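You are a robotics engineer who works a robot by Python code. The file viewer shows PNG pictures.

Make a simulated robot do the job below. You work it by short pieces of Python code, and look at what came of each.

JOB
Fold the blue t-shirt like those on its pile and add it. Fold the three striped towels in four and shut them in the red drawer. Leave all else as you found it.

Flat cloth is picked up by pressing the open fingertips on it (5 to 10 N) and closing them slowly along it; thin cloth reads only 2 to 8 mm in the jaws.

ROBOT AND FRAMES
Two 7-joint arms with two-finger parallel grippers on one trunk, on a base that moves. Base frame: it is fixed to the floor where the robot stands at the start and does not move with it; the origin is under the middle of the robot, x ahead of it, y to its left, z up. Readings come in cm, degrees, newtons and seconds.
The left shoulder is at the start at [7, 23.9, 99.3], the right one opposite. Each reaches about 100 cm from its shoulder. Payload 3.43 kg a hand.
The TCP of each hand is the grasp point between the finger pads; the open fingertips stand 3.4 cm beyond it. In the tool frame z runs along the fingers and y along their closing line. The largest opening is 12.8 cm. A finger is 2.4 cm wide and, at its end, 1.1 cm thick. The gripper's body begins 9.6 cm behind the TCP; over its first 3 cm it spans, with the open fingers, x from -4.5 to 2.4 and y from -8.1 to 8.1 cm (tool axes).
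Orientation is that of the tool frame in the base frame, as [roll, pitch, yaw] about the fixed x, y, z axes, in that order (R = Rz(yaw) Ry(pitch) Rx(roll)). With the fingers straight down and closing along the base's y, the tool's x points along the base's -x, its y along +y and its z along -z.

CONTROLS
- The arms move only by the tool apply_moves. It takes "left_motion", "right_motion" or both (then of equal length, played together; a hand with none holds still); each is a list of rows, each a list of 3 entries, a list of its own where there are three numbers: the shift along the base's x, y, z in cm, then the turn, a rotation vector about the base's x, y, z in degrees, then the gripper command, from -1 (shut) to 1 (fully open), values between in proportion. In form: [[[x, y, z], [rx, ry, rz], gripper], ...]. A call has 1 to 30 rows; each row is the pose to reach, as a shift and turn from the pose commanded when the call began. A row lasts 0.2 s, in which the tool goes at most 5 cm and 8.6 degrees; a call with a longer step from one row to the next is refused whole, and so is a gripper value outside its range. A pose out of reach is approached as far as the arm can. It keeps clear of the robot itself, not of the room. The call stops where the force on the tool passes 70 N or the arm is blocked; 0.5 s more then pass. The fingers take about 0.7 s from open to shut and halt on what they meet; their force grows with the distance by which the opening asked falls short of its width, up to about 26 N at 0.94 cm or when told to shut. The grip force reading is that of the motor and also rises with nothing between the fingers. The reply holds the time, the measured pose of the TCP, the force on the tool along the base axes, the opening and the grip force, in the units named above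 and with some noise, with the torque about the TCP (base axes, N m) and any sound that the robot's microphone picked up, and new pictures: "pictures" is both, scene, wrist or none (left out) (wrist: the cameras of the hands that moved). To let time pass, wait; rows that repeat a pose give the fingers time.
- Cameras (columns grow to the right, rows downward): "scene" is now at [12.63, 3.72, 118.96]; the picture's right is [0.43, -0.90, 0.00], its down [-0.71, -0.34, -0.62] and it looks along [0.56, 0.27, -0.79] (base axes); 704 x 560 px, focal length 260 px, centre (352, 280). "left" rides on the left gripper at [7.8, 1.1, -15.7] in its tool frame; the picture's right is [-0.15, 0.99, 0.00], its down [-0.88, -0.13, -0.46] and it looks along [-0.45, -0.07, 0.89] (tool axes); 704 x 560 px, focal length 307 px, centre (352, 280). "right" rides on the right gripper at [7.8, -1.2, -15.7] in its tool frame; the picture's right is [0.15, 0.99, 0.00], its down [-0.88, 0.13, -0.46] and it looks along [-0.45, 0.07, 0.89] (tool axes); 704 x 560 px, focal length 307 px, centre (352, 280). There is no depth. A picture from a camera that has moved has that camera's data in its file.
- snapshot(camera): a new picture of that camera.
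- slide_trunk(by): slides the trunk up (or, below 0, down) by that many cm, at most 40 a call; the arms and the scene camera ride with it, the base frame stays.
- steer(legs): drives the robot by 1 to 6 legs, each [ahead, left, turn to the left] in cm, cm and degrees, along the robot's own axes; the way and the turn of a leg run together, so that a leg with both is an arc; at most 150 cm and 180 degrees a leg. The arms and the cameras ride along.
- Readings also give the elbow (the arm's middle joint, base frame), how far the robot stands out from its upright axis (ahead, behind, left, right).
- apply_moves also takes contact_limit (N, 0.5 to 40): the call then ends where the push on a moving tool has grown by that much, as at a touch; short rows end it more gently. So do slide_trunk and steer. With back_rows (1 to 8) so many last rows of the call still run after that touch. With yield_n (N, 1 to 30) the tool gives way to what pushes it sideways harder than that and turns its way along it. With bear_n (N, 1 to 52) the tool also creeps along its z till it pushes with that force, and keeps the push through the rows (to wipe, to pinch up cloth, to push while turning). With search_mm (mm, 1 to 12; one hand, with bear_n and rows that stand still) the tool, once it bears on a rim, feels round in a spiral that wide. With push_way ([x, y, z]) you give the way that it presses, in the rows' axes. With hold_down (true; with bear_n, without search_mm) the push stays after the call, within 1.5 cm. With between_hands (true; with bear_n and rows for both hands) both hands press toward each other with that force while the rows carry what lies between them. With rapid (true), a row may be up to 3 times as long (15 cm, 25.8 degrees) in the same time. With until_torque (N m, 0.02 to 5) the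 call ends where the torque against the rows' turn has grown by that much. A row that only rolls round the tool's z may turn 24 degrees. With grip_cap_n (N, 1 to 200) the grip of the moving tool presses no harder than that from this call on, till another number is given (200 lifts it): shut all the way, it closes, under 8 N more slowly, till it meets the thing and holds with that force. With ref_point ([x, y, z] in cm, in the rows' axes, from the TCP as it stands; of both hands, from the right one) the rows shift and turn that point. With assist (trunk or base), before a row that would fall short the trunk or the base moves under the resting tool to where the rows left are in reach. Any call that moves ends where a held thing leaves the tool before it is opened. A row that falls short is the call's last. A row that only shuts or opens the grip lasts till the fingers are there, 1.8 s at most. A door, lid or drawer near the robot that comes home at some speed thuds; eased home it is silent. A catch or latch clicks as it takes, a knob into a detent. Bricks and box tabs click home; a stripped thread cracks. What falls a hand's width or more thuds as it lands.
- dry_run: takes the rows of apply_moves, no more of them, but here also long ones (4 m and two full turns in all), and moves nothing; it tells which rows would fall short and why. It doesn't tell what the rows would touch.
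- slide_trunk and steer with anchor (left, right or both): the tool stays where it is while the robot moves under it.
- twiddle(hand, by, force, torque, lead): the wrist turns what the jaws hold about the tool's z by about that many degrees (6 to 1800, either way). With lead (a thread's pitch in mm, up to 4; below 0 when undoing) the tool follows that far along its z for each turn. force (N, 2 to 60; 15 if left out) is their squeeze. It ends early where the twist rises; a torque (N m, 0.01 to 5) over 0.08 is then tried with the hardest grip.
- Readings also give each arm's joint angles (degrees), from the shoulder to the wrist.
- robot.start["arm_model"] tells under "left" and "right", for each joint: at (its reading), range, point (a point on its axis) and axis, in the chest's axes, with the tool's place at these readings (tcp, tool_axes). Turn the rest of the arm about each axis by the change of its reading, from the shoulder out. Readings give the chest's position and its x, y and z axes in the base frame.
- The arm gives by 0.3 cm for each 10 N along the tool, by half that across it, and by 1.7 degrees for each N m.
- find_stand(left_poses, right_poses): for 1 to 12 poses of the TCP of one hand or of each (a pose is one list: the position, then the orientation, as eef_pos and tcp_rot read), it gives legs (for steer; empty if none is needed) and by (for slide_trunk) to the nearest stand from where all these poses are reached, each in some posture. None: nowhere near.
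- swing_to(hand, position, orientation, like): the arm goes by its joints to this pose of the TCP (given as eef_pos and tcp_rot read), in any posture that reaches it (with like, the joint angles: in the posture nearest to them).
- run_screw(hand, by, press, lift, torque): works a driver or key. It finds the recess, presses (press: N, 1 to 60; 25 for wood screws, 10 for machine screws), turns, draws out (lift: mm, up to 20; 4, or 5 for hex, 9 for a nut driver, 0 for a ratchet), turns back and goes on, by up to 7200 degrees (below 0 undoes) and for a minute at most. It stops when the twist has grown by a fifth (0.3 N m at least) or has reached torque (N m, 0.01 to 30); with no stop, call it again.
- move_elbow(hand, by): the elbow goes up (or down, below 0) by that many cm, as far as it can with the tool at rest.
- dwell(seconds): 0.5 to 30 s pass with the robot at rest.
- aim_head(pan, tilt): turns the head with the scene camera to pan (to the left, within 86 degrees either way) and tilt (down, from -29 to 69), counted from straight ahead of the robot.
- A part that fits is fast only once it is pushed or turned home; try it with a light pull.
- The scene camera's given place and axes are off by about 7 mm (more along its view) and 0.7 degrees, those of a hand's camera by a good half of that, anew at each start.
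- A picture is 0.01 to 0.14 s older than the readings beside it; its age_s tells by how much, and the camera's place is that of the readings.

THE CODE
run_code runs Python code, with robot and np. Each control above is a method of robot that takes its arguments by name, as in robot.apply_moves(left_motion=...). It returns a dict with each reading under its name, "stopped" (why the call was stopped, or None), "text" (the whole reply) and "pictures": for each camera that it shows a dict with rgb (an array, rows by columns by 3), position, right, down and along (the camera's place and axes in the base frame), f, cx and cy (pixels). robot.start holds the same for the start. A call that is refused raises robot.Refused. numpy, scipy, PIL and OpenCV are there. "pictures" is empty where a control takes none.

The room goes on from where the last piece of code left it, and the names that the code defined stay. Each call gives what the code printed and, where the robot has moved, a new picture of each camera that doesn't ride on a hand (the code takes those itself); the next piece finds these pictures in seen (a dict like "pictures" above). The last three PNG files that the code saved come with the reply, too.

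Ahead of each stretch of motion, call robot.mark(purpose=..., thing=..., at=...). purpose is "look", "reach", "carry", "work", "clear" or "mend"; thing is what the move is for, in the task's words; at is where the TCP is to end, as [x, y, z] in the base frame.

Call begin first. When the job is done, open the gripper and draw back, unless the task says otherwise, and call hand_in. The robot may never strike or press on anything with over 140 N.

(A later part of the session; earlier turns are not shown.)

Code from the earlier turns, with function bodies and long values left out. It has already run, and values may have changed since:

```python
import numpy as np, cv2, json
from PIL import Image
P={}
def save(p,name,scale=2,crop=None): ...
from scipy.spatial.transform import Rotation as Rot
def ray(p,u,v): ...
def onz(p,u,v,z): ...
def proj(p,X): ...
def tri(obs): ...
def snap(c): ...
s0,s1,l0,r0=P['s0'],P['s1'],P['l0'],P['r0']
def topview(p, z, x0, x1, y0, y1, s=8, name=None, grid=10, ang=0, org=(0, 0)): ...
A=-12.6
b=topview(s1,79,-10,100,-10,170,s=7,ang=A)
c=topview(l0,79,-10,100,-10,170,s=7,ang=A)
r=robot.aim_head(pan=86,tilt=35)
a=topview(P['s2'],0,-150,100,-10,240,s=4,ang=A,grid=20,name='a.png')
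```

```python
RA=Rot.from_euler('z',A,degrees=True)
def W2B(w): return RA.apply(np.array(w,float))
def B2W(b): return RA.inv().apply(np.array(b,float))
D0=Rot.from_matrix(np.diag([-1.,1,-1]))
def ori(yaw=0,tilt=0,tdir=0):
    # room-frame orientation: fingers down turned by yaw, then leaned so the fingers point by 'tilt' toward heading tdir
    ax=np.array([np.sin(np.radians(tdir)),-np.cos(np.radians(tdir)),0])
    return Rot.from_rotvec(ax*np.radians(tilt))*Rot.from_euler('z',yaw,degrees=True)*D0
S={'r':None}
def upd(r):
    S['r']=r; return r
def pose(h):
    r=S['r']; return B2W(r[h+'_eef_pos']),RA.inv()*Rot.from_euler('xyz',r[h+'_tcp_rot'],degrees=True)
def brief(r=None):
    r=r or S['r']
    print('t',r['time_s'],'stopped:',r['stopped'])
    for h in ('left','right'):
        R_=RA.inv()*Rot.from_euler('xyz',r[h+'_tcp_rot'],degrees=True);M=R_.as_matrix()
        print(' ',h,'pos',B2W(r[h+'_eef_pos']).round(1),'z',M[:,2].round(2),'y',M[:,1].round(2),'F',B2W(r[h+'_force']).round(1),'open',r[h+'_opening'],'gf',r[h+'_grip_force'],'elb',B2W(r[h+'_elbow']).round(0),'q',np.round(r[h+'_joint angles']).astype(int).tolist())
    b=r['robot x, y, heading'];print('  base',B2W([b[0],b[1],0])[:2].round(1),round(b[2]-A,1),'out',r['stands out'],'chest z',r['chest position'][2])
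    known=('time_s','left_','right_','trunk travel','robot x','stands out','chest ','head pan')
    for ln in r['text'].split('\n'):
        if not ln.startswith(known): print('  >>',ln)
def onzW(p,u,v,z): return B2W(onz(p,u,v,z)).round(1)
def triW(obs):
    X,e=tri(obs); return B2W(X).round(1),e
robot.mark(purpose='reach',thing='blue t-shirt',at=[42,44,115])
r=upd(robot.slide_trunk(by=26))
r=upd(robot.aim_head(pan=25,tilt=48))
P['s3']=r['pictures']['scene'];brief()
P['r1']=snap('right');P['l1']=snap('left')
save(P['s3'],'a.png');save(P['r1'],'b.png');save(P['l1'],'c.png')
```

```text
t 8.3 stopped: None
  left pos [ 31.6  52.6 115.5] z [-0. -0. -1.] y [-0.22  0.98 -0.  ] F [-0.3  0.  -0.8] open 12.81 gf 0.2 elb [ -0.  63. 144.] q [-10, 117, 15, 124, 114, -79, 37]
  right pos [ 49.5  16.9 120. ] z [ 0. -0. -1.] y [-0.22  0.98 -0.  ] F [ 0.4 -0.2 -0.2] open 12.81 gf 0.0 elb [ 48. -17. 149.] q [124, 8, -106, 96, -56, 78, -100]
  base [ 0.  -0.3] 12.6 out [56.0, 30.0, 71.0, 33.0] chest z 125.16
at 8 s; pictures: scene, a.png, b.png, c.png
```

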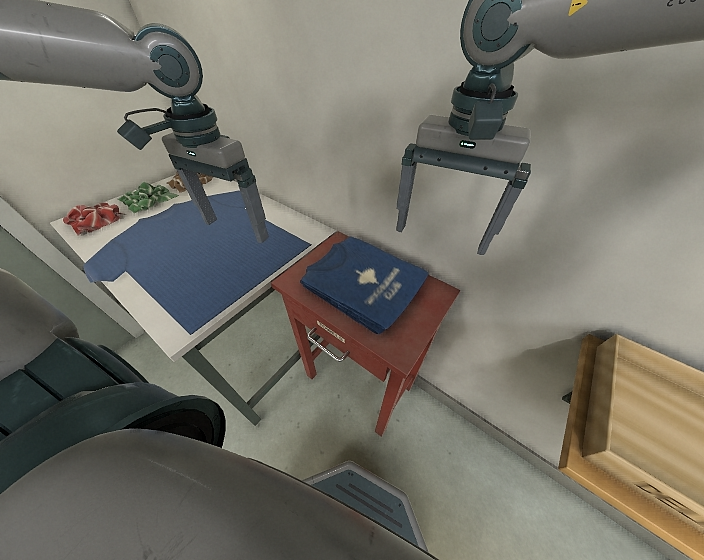

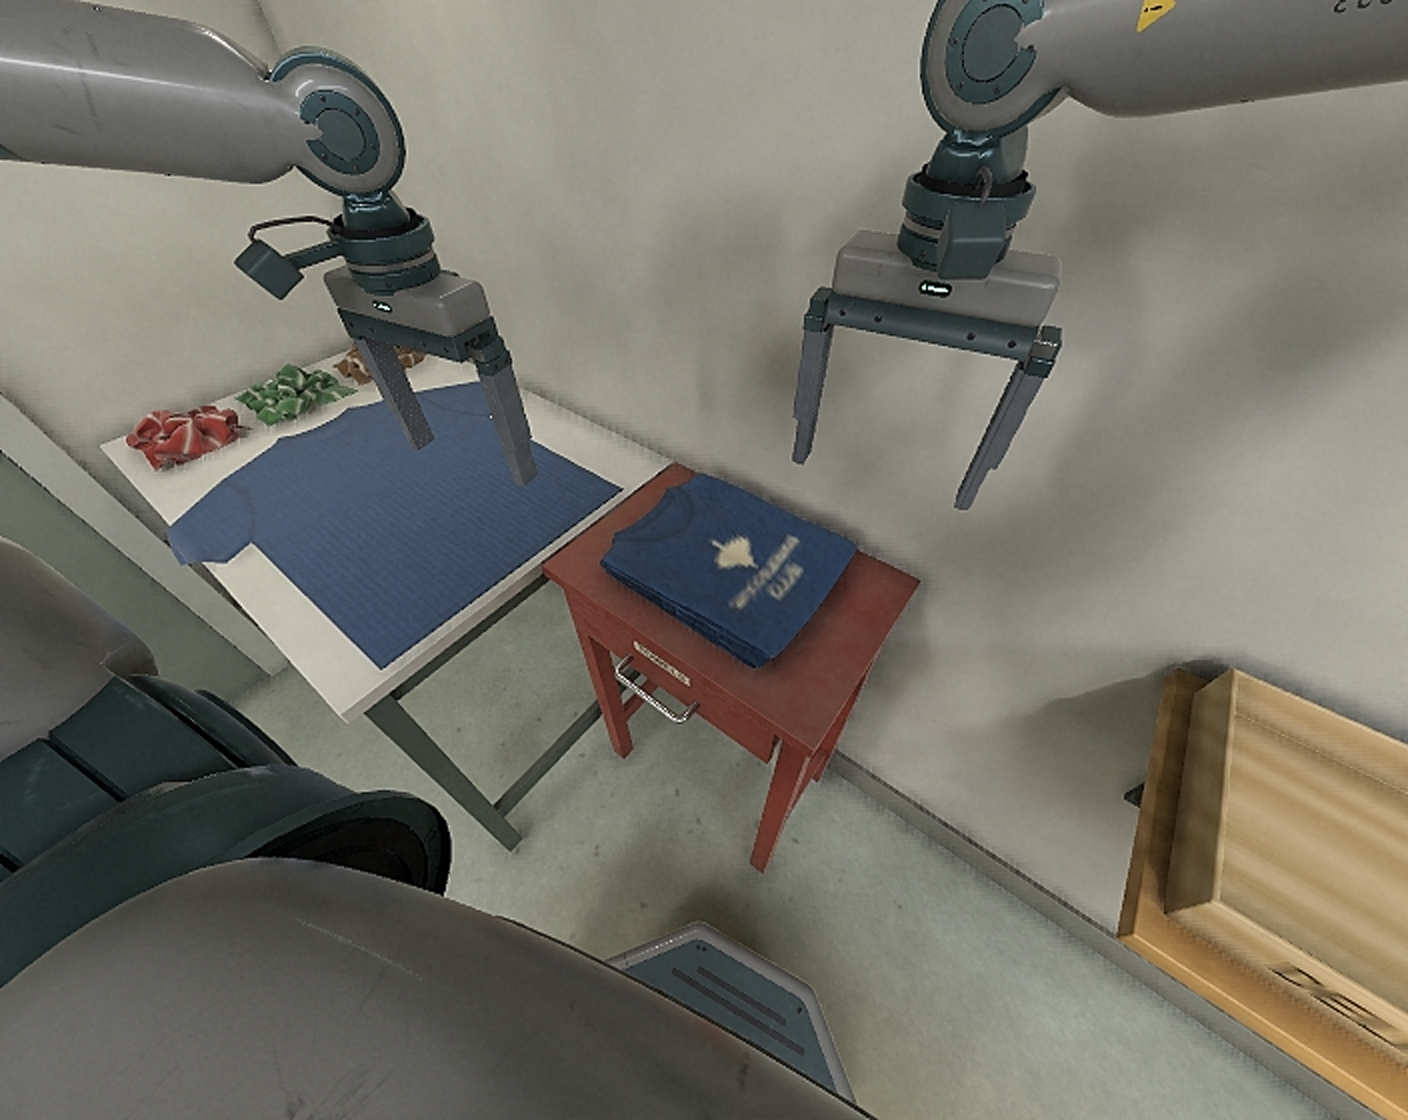

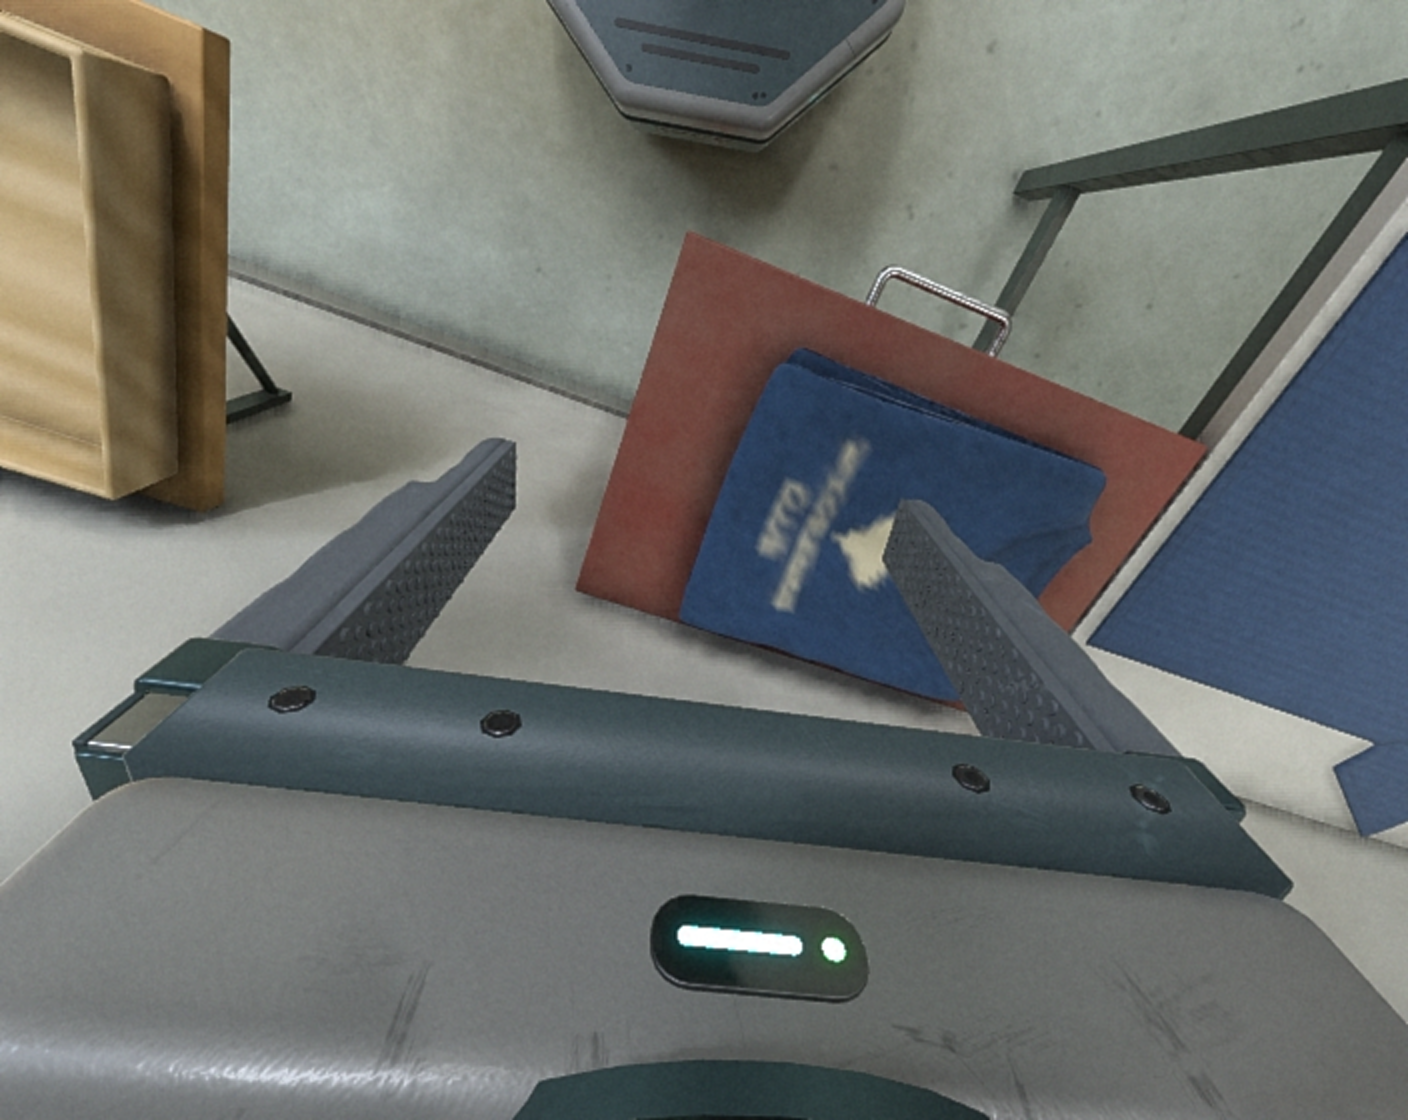

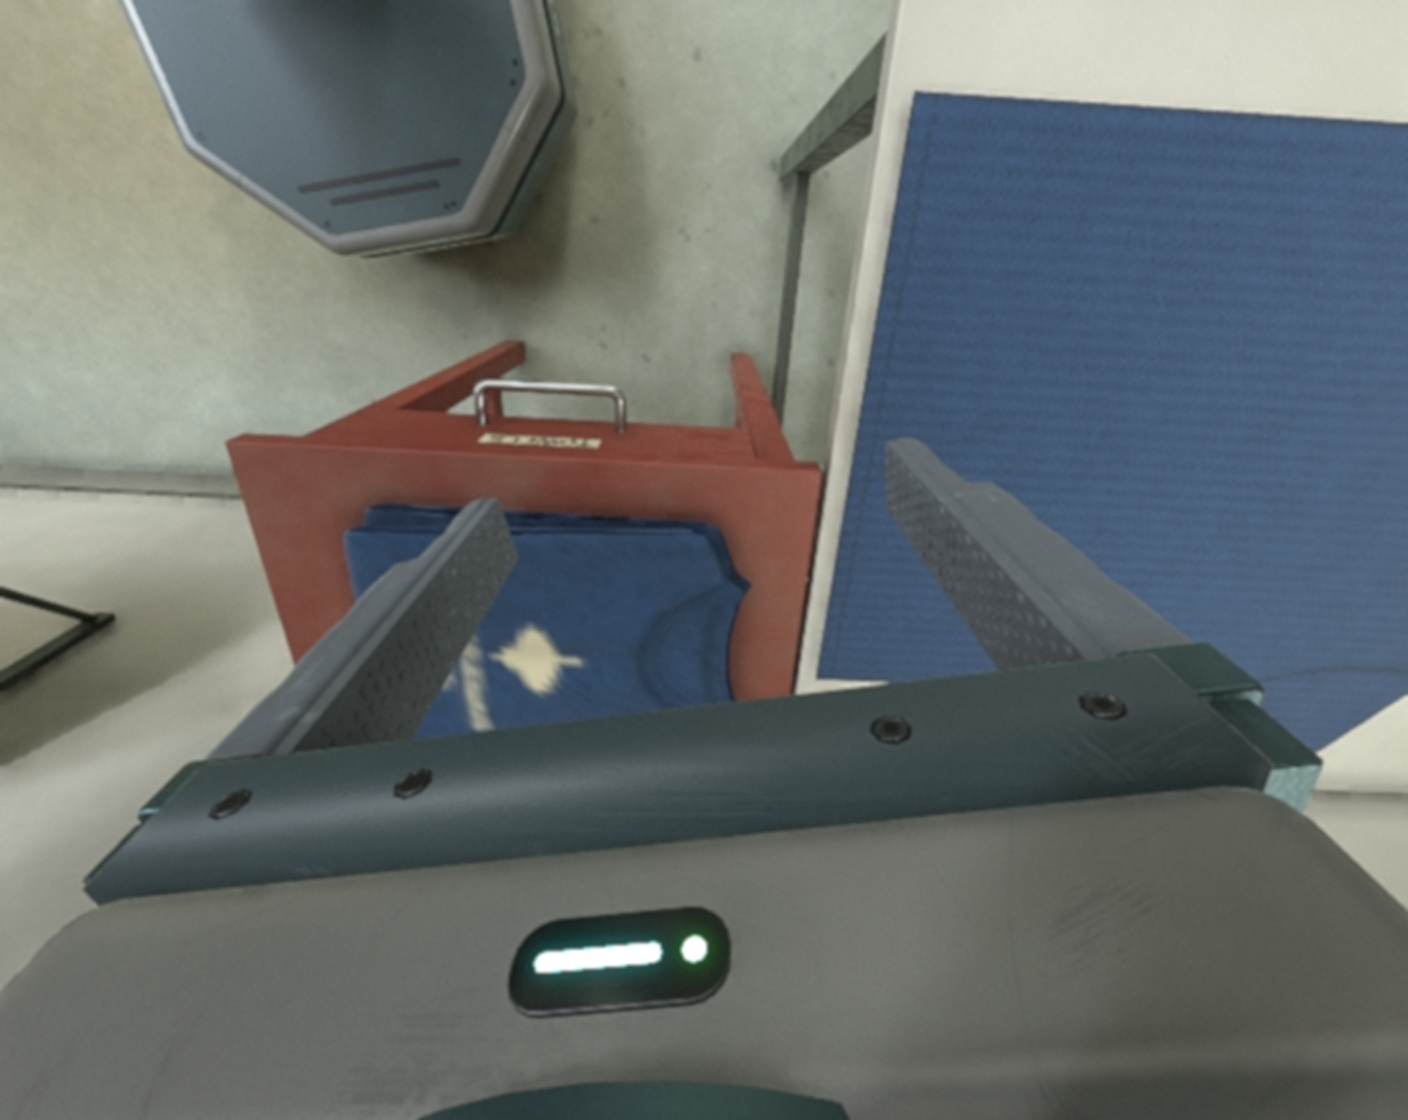

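```python
s3,l1,r1=P['s3'],P['l1'],P['r1']
print('hem near',triW([(s3,191,334),(s0,137.5,248),(l1,457.5,45.5),(s1,310,264)]))
print('hem far',triW([(s3,311.5,244.5),(s0,305,158),(l1,408.5,339),(r1,543,322),(r0,643,426)]))
print('red NR',triW([(s3,406,375),(s0,431,298),(r0,338,109),(r1,343.5,116),(l1,113.5,221)]))
print('red NL',triW([(s3,271,283),(r1,603,224),(l1,411,234.5),(l0,454,320)]))
print('red FR',triW([(s3,460,290),(r1,288,295)]))
print('pile top NR',triW([(s3,385,329),(s0,402,241),(r0,422,230),(l0,37,376),(r1,390,182),(l1,173,265)]))
print('pile top FR',triW([(s3,428,273),(s0,456,181),(r1,340,308)]))
print('pile collar N',triW([(s3,306,269),(s0,298,178),(r1,546,272),(l1,375,292)]))
print('handle R',triW([(s0,339,289),(s1,457,378),(r0,503,142),(l0,170,235),(r1,445,135),(l1,240,193)]))
print('handle L',triW([(s0,299,262),(s1,427,331),(r0,594,180),(l0,284,241),(r1,504,160),(l1,310,196)]))
print('armpit far',triW([(r1,686,372),(s0,305,158)])[0], onzW(r1,686,372,79),onzW(r1,682,417,79),onzW(r1,666,383,79))
a=topview(s3,83.2,35,85,5,70,s=12,ang=A,grid=5);b=topview(r1,83.2,35,85,5,70,s=12,ang=A,grid=5)
Image.fromarray(np.hstack([a,b])).save('a.png')
topview(s3,79.2,-10,90,50,170,s=10,ang=A,name='b.png');topview(r1,79.2,-10,90,0,130,s=10,ang=A,name='c.png')
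# arm model
AM=robot.start['arm_model']
def fk(h,q):
    m=AM[h];T=np.eye(4);pts=[]
    for i in range(7):
        p=np.array(m['point'][i]);ax=np.array(m['axis'][i]);ax=ax/np.linalg.norm(ax)
        pts.append(T[:3,:3]@p+T[:3,3])
        Rm=Rot.from_rotvec(ax*np.radians(q[i]-m['at'][i])).as_matrix()
        Ti=np.eye(4);Ti[:3,:3]=Rm;Ti[:3,3]=p-Rm@p;T=T@Ti
    return T[:3,:3]@np.array(m['tcp'])+T[:3,3],T[:3,:3]@np.array(m['tool_axes']).T,np.array(pts)
for h in ('left','right'):
    print(fk(h,np.zeros(7))[2].round(1),fk(h,np.zeros(7))[0].round(1))
```

```text
hem near (array([13.8, 65.2, 80.5]), [0.24, 0.3, 0.32, 0.27])
hem far (array([63.4, 66.5, 79.8]), [0.51, 0.67, 0.54, 0.59, 0.46])
red NR (array([41.7, 12. , 79.1]), [0.44, 0.32, 0.45, 0.37, 0.27])
red NL (array([40.9, 63.7, 79.2]), [0.32, 0.6, 0.43, 0.15])
red FR (array([79.1, 12.4, 76.8]), [0.51, 0.51])
pile top NR (array([48. , 22.7, 82.6]), [0.42, 0.36, 0.35, 0.14, 0.4, 0.17])
pile top FR (array([74.2, 23.1, 82.9]), [0.48, 0.21, 0.57])
pile collar N (array([52.7, 58.4, 80.5]), [0.62, 0.78, 1.0, 0.8])
handle R (array([37.5, 31.1, 69.9]), [0.21, 0.49, 0.31, 0.25, 0.55, 0.16])
handle L (array([37.5, 44.5, 69.7]), [0.47, 0.83, 0.27, 0.35, 0.49, 0.35])
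armpit far [51.9 56.4 98.4] [ 63.7 109.9  79. ] [ 76.2 122.1  79. ] [ 68.3 108.3  79. ]
[[  6.7  16.1   0.1]
 [  6.7  23.8   0.1]
 [  6.7  23.8 -12.7]
 [ 10.1  23.8 -42.7]
 [  6.8  23.9 -53.5]
 [  6.9  23.9 -76.4]
 [  6.9  23.9 -81.9]] [   7.    23.9 -100. ]
[[  6.7 -16.5   0. ]
 [  6.7 -24.1   0. ]
 [  6.7 -24.1 -12.8]
 [ 10.1 -24.  -42.8]
 [  6.8 -24.  -53.6]
 [  6.9 -24.  -76.5]
 [  6.9 -24.  -82. ]] [   7.   -23.9 -100.1]
at 8 s; pictures: a.png, b.png, c.png
```

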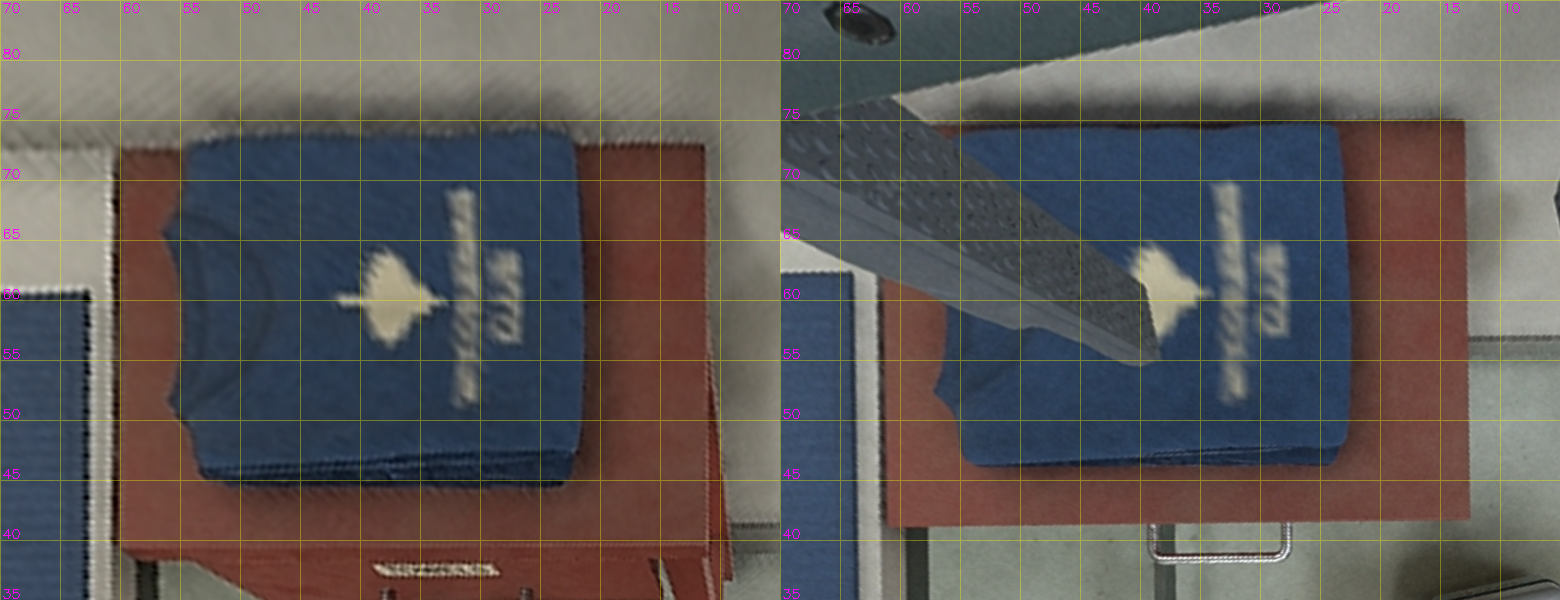

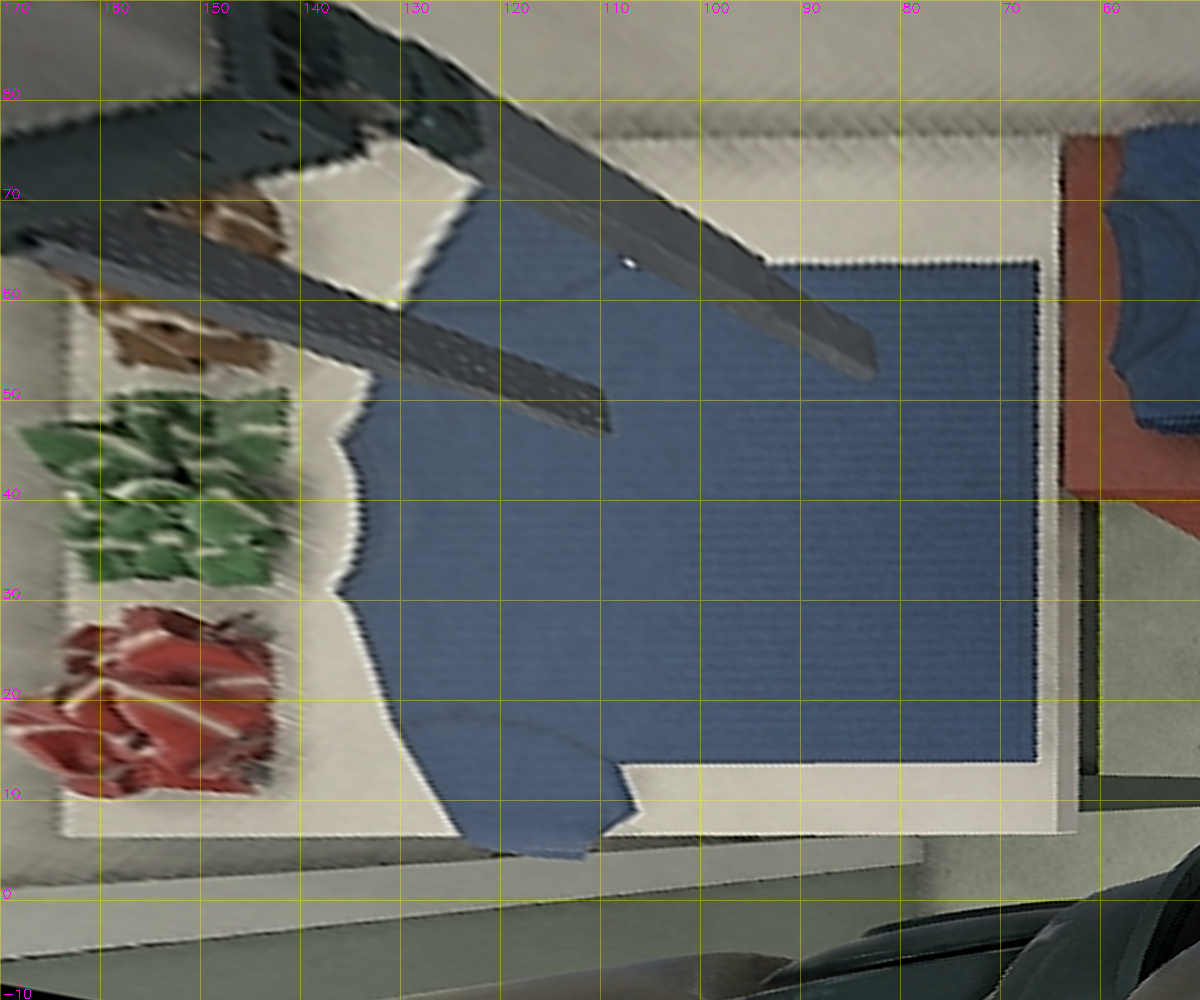

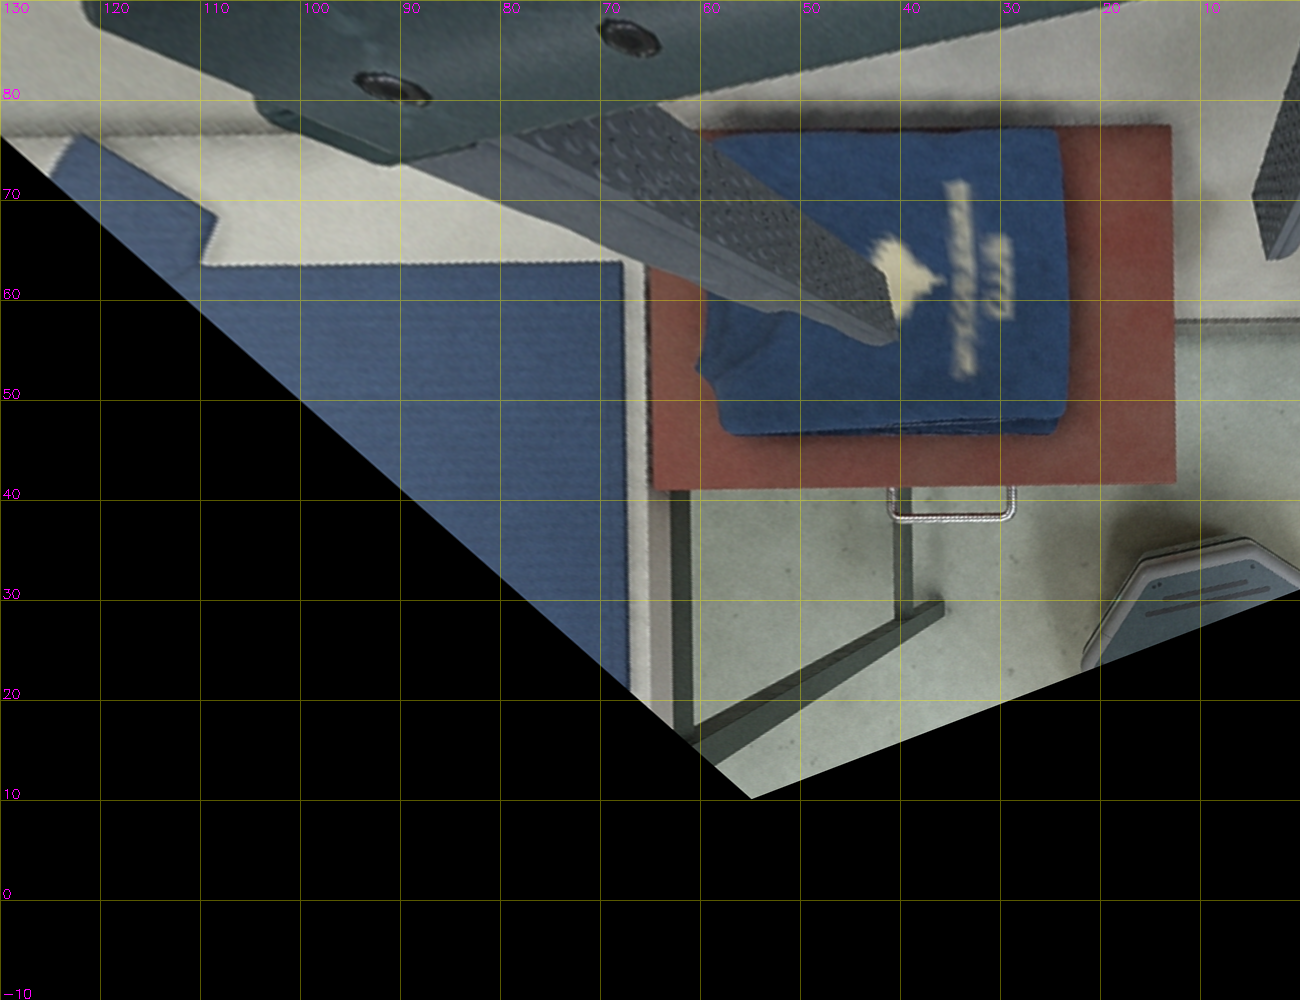

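```python
from scipy.optimize import least_squares
LIM=np.array(AM['left']['range'])
def fkq(h,q):
    m=AM[h];R_=np.eye(3);t=np.zeros(3);pts=[];axs=[]
    for i in range(7):
        p=PT[h][i];ax=AX[h][i]
        pts.append(R_@p+t);axs.append(R_@ax)
        a=np.radians(q[i]-m['at'][i]);K=KK[h][i]
        Rm=np.eye(3)+np.sin(a)*K+(1-np.cos(a))*K@K
        t=R_@(p-Rm@p)+t;R_=R_@Rm
    return R_@np.array(m['tcp'])+t,R_@np.array(m['tool_axes']).T,np.array(pts),np.array(axs)
PT={h:np.array(AM[h]['point']) for h in AM};AX={h:np.array(AM[h]['axis'])/np.linalg.norm(AM[h]['axis'],axis=1)[:,None] for h in AM}
KK={h:[np.array([[0,-a[2],a[1]],[a[2],0,-a[0]],[-a[1],a[0],0]]) for a in AX[h]] for h in AM}
def ik(h,p,R_,q0,elb=None,w=0.02,it=60):
    q=np.array(q0,float)
    for k in range(it):
        x,Rm,pts,axs=fkq(h,q)
        e=np.r_[p-x,20*Rot.from_matrix(R_@Rm.T).as_rotvec()]
        J=np.vstack([np.cross(axs,x-pts).T,20*axs.T])
        dq=J.T@np.linalg.solve(J@J.T+1.0*np.eye(6),e)
        if elb is not None and k<it-10:
            Je=np.cross(axs,pts[3]-pts).T;Je[:,3:]=0
            N=np.eye(7)-np.linalg.pinv(J)@J
            dq+=N@(Je.T@(elb-pts[3]))*0.0005
        m=np.abs(dq).max()
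        if m>.3:dq*=.3/m
        q=np.clip(q+np.degrees(dq),LIM[:,0],LIM[:,1])
    x,Rm,pts,_=fkq(h,q)
    return q,np.linalg.norm(p-x)+np.degrees(Rot.from_matrix(R_@Rm.T).magnitude())*.3,pts
for h,sg in (('left',1),('right',-1)):
  for q0 in ([30,50,-40,90,-60,70,0],[30,50,-40,90,100,-70,0],[30,50,40,90,60,70,0]):
    print(h,q0)
    for x in (28,50,72):
        for yaw in (0,):
            q,e,pts=ik(h,np.array([x,sg*27,-42.]),ori(yaw).as_matrix(),q0,elb=np.array([x/2-10,sg*50,-15]))
            print('  ',x,yaw,q.round(0),round(e,2),pts[3].round(0))
```

```text
left [30, 50, -40, 90, -60, 70, 0]
   28 0 [   9.   53.  -41.  144. -132.  108. -111.] 4.05 [ 14.  57. -27.]
   50 0 [  42.   47.  -55.  115. -120.   99. -124.] 0.0 [ 29.  53. -22.]
   72 0 [  63.   29.  -67.   66. -115.   89. -148.] 0.0 [ 42.  42. -16.]
left [30, 50, -40, 90, 100, -70, 0]
   28 0 [   9.   53.  -40.  144.   48. -108.   68.] 4.02 [ 14.  57. -27.]
   50 0 [ 42.  47. -55. 115.  60. -99.  56.] 0.0 [ 29.  53. -22.]
   72 0 [ 63.  29. -66.  66.  65. -89.  32.] 0.0 [ 42.  42. -16.]
left [30, 50, 40, 90, 60, 70, 0]
   28 0 [ -2. -16.  18. 144. 160. 115. 144.] 16.3 [  8.  13. -41.]
   50 0 [ 23. -16.  20. 116. 152. 115. 148.] 10.6 [ 26.  13. -37.]
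   72 0 [ 46.  -5.  16.  66. 164. 110. 167.] 0.03 [ 40.  21. -27.]
right [30, 50, -40, 90, -60, 70, 0]
   28 0 [  10.   52.  -41.  144. -132.  109. -111.] 4.15 [ 14. -57. -27.]
   50 0 [  42.   47.  -56.  115. -120.   99. -124.] 0.0 [ 29. -53. -22.]
   72 0 [  63.   29.  -67.   66. -115.   89. -148.] 0.0 [ 42. -42. -16.]
right [30, 50, -40, 90, 100, -70, 0]
   28 0 [  10.   52.  -41.  144.   48. -109.   69.] 4.15 [ 14. -57. -27.]
   50 0 [ 42.  47. -56. 115.  60. -99.  56.] 0.0 [ 29. -53. -22.]
   72 0 [ 63.  29. -67.  66.  65. -89.  32.] 0.0 [ 42. -42. -16.]
right [30, 50, 40, 90, 60, 70, 0]
   28 0 [ -2. -16.  18. 144. 159. 115. 144.] 16.3 [  8. -13. -42.]
   50 0 [ 23. -16.  20. 116. 152. 115. 148.] 10.63 [ 26. -13. -37.]
   72 0 [ 46.  -5.  15.  66. 164. 110. 168.] 0.03 [ 40. -21. -27.]
at 8 s; pictures: none, as the robot has not moved
```

```python
from scipy.interpolate import PchipInterpolator, CubicSpline
from scipy.spatial.transform import Slerp
TIP=3.4
G={'left':12.8,'right':12.8}
def gcmd(w): return float(np.clip(w/12.8*2-1,-1,1))
def tip(h):
    p,R_=pose(h); return p+R_.apply([0,0,TIP])
def plan(L=None,R=None,v=20.,w=35.,minrows=2,ease=True,smooth=True):
    # waypoints (tip position in room frame, Rotation or None, opening cm or None); returns per-hand lists of (tip,rot,opening)
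    hs={h:x for h,x in (('left',L),('right',R)) if x is not None}
    n=len(next(iter(hs.values())));D={}
    for h,wp in hs.items():
        assert len(wp)==n
        ps=[tip(h)];rs=[pose(h)[1]];gs=[G[h]]
        for p,r_,g in wp:
            ps.append(ps[-1] if p is None else np.array(p,float));rs.append(rs[-1] if r_ is None else r_);gs.append(gs[-1] if g is None else g)
        D[h]=(np.array(ps),rs,np.array(gs))
    dt=np.full(n,.02)
    for h,(ps,rs,gs) in D.items():
        for i in range(n):
            dt[i]=max(dt[i],np.linalg.norm(ps[i+1]-ps[i])/v,np.degrees((rs[i+1]*rs[i].inv()).magnitude())/w,abs(gs[i+1]-gs[i])/16)
    T=np.r_[0,np.cumsum(dt)]
    N=max(minrows,int(np.ceil(T[-1]/.2))+(2 if ease else 0))
    while True:
        vel=np.ones(N)
        if ease and N>=5: vel[0]=vel[-1]=.35;vel[1]=vel[-2]=.75
        s=np.cumsum(vel)/vel.sum()*T[-1];s[-1]=T[-1];s=np.minimum(s,T[-1])
        out={};ok=True
        for h,(ps,rs,gs) in D.items():
            pp=PchipInterpolator(T,ps)(s) if (smooth and n>1) else np.stack([np.interp(s,T,ps[:,k]) for k in range(3)],1)
            rr=Slerp(T,Rot.concatenate(rs))(s);gg=np.interp(s,T,gs)
            out[h]=[(pp[i],rr[i],gg[i]) for i in range(N)]
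            tc=np.vstack([pose(h)[0],pp-rr.apply([0,0,TIP])]);ra=Rot.concatenate([rs[0],rr])
            if np.linalg.norm(np.diff(tc,axis=0),axis=1).max()>4.8 or np.degrees((ra[1:]*ra[:-1].inv()).magnitude()).max()>8.3: ok=False
        if ok: return out
        N+=1
def torows(h,seq,base=None):
    p0,R0=base or pose(h);rows=[]
    for p,r_,g in seq:
        rows.append([W2B(p-r_.apply([0,0,TIP])-p0).round(3).tolist(),W2B((r_*R0.inv()).as_rotvec(degrees=True)).round(3).tolist(),gcmd(g)])
    return rows
def dry(pl):
    N=len(next(iter(pl.values())));idx=np.unique(np.linspace(0,N-1,min(N,30)).round().astype(int))
    r=robot.dry_run(**{h+'_motion':torows(h,[s[i] for i in idx]) for h,s in pl.items()})
    print('DRY',N,r['text'])
def run(pl,show=True,**kw):
    N=len(next(iter(pl.values())));k=int(np.ceil(N/30));cuts=np.linspace(0,N,k+1).round().astype(int);base={h:None for h in pl}
    for a,b in zip(cuts[:-1],cuts[1:]):
        r=upd(robot.apply_moves(**{h+'_motion':torows(h,s[a:b],base[h]) for h,s in pl.items()},**kw))
        for h,s in pl.items():
            G[h]=s[b-1][2];base[h]=(s[b-1][0]-s[b-1][1].apply([0,0,TIP]),s[b-1][1])
        if r['stopped']: break
    if show: brief()
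    return r
def go(L=None,R=None,v=20.,w=35.,minrows=2,ease=True,smooth=True,show=True,**kw):
    return run(plan(L,R,v,w,minrows,ease,smooth),show=show,**kw)
def mark(purpose,thing,at): robot.mark(purpose=purpose,thing=thing,at=W2B(np.array(at,float)+[0,0,TIP]).round(1).tolist())
def basepose():
    b=S['r']['robot x, y, heading'];return B2W([b[0],b[1],0])[:2],b[2]-A
def legs_to(pts):
    (x,y),hd=basepose();L=[]
    for X,Y,H in pts:
        dth=np.radians(H-hd);d=Rot.from_euler('z',-hd,degrees=True).apply([X-x,Y-y,0])[:2]
        if abs(dth)>1e-3:
            M=np.array([[np.sin(dth),-(1-np.cos(dth))],[1-np.cos(dth),np.sin(dth)]])/dth;d=np.linalg.solve(M,d)
        L.append([round(float(d[0]),2),round(float(d[1]),2),round(H-hd,2)]);x,y,hd=X,Y,H
    return L
def rob(p):
    (x,y),hd=basepose();return Rot.from_euler('z',hd,degrees=True).apply(np.array(p,float))+[x,y,0]
hd=basepose()[1]
pl=plan(L=[(rob([40,27,96]),ori(hd+60),6.)],R=[(rob([40,-26,96]),ori(hd-60),6.)])
dry(pl)
```

```text
DRY 12 every row is in reach
at 8 s; pictures: scene
```

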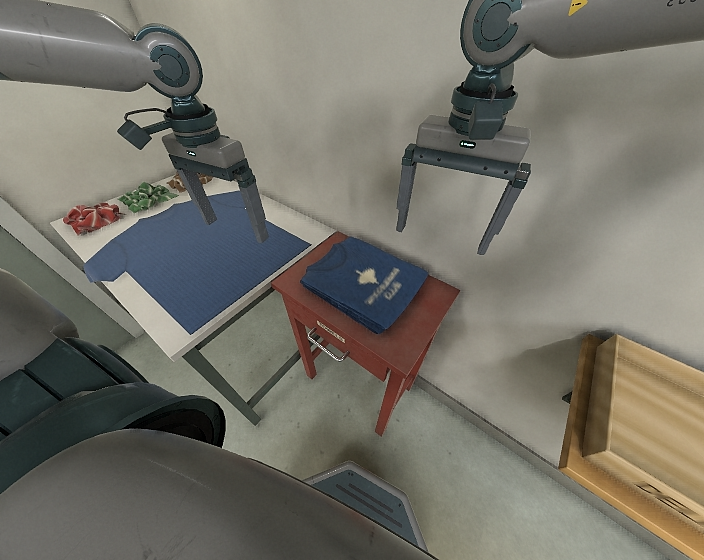

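```python
mark('reach','blue t-shirt',[16,120,96])
pl=plan(L=[(rob([40,27,96]),ori(hd+90),5.)],R=[(rob([40,-26,96]),ori(hd-90),5.)],w=38)
run(pl)
print(legs_to([(-26,22,0),(-26,93,0)]))
```

```text
t 12.6 stopped: None
  left pos [33.2 34.6 99.5] z [-0. -0. -1.] y [-0.98 -0.22  0.01] F [ 0.2 -0.2 -0.1] open 4.92 gf 0.1 elb [ 21.  58. 145.] q [-48, 137, 31, 141, 89, -51, 172]
  right pos [ 44.7 -17.1  99.6] z [ 0.  0. -1.] y [0.98 0.22 0.  ] F [0.2 0.3 0.3] open 5.19 gf 0.1 elb [ 44. -49. 135.] q [115, 55, -125, 142, -92, 70, -7]
  base [ 0.  -0.3] 12.6 out [46.0, 30.0, 60.0, 66.0] chest z 125.13
  >> left joints allow a turn about the tool's z of: [340.0, 0.0]
  >> right joints allow a turn about the tool's z of: [180.0, -160.0]
[[-23.47, 25.11, -12.6], [0.0, 71.0, 0]]
at 13 s; pictures: scene
```

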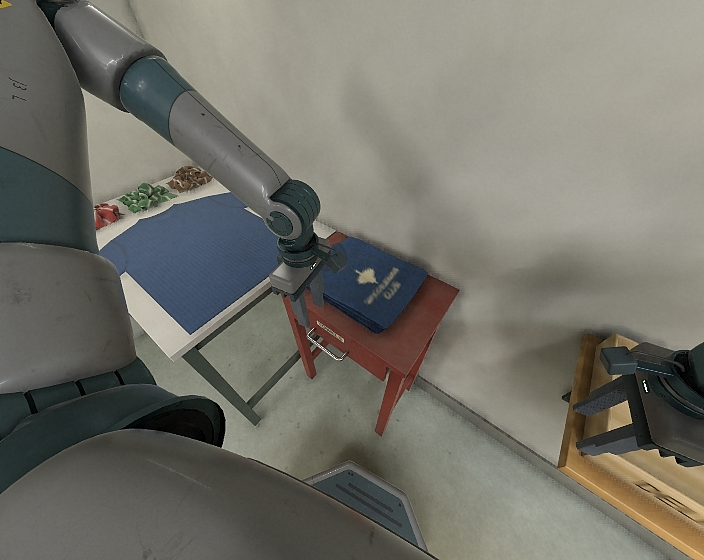

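```python
r=upd(robot.steer(legs=legs_to([(-26,24,0),(-26,92,0)])))
r=upd(robot.aim_head(pan=5,tilt=50));brief()
P['s4']=r['pictures']['scene'];P['l2']=snap('left');P['r2']=snap('right')
topview(P['s4'],79.6,-10,90,50,170,s=10,ang=A,name='a.png');save(P['l2'],'b.png');save(P['r2'],'c.png')
```

```text
t 19.8 stopped: None
  left pos [ 13.3 120.8  99.5] z [-0.01 -0.   -1.  ] y [-1.   -0.    0.01] F [0.1 0.3 0.3] open 4.92 gf 0.1 elb [  6. 146. 145.] q [-48, 137, 31, 141, 89, -50, 172]
  right pos [13.3 67.8 99.5] z [ 0.  0. -1.] y [ 1. -0.  0.] F [-0.1 -0.1  0.1] open 5.19 gf 0.0 elb [  6.  37. 135.] q [115, 55, -125, 142, -92, 70, -7]
  base [-26.7  94.6] 0.3 out [47.0, 30.0, 60.0, 66.0] chest z 125.13
at 20 s; pictures: scene, a.png, b.png, c.png
```

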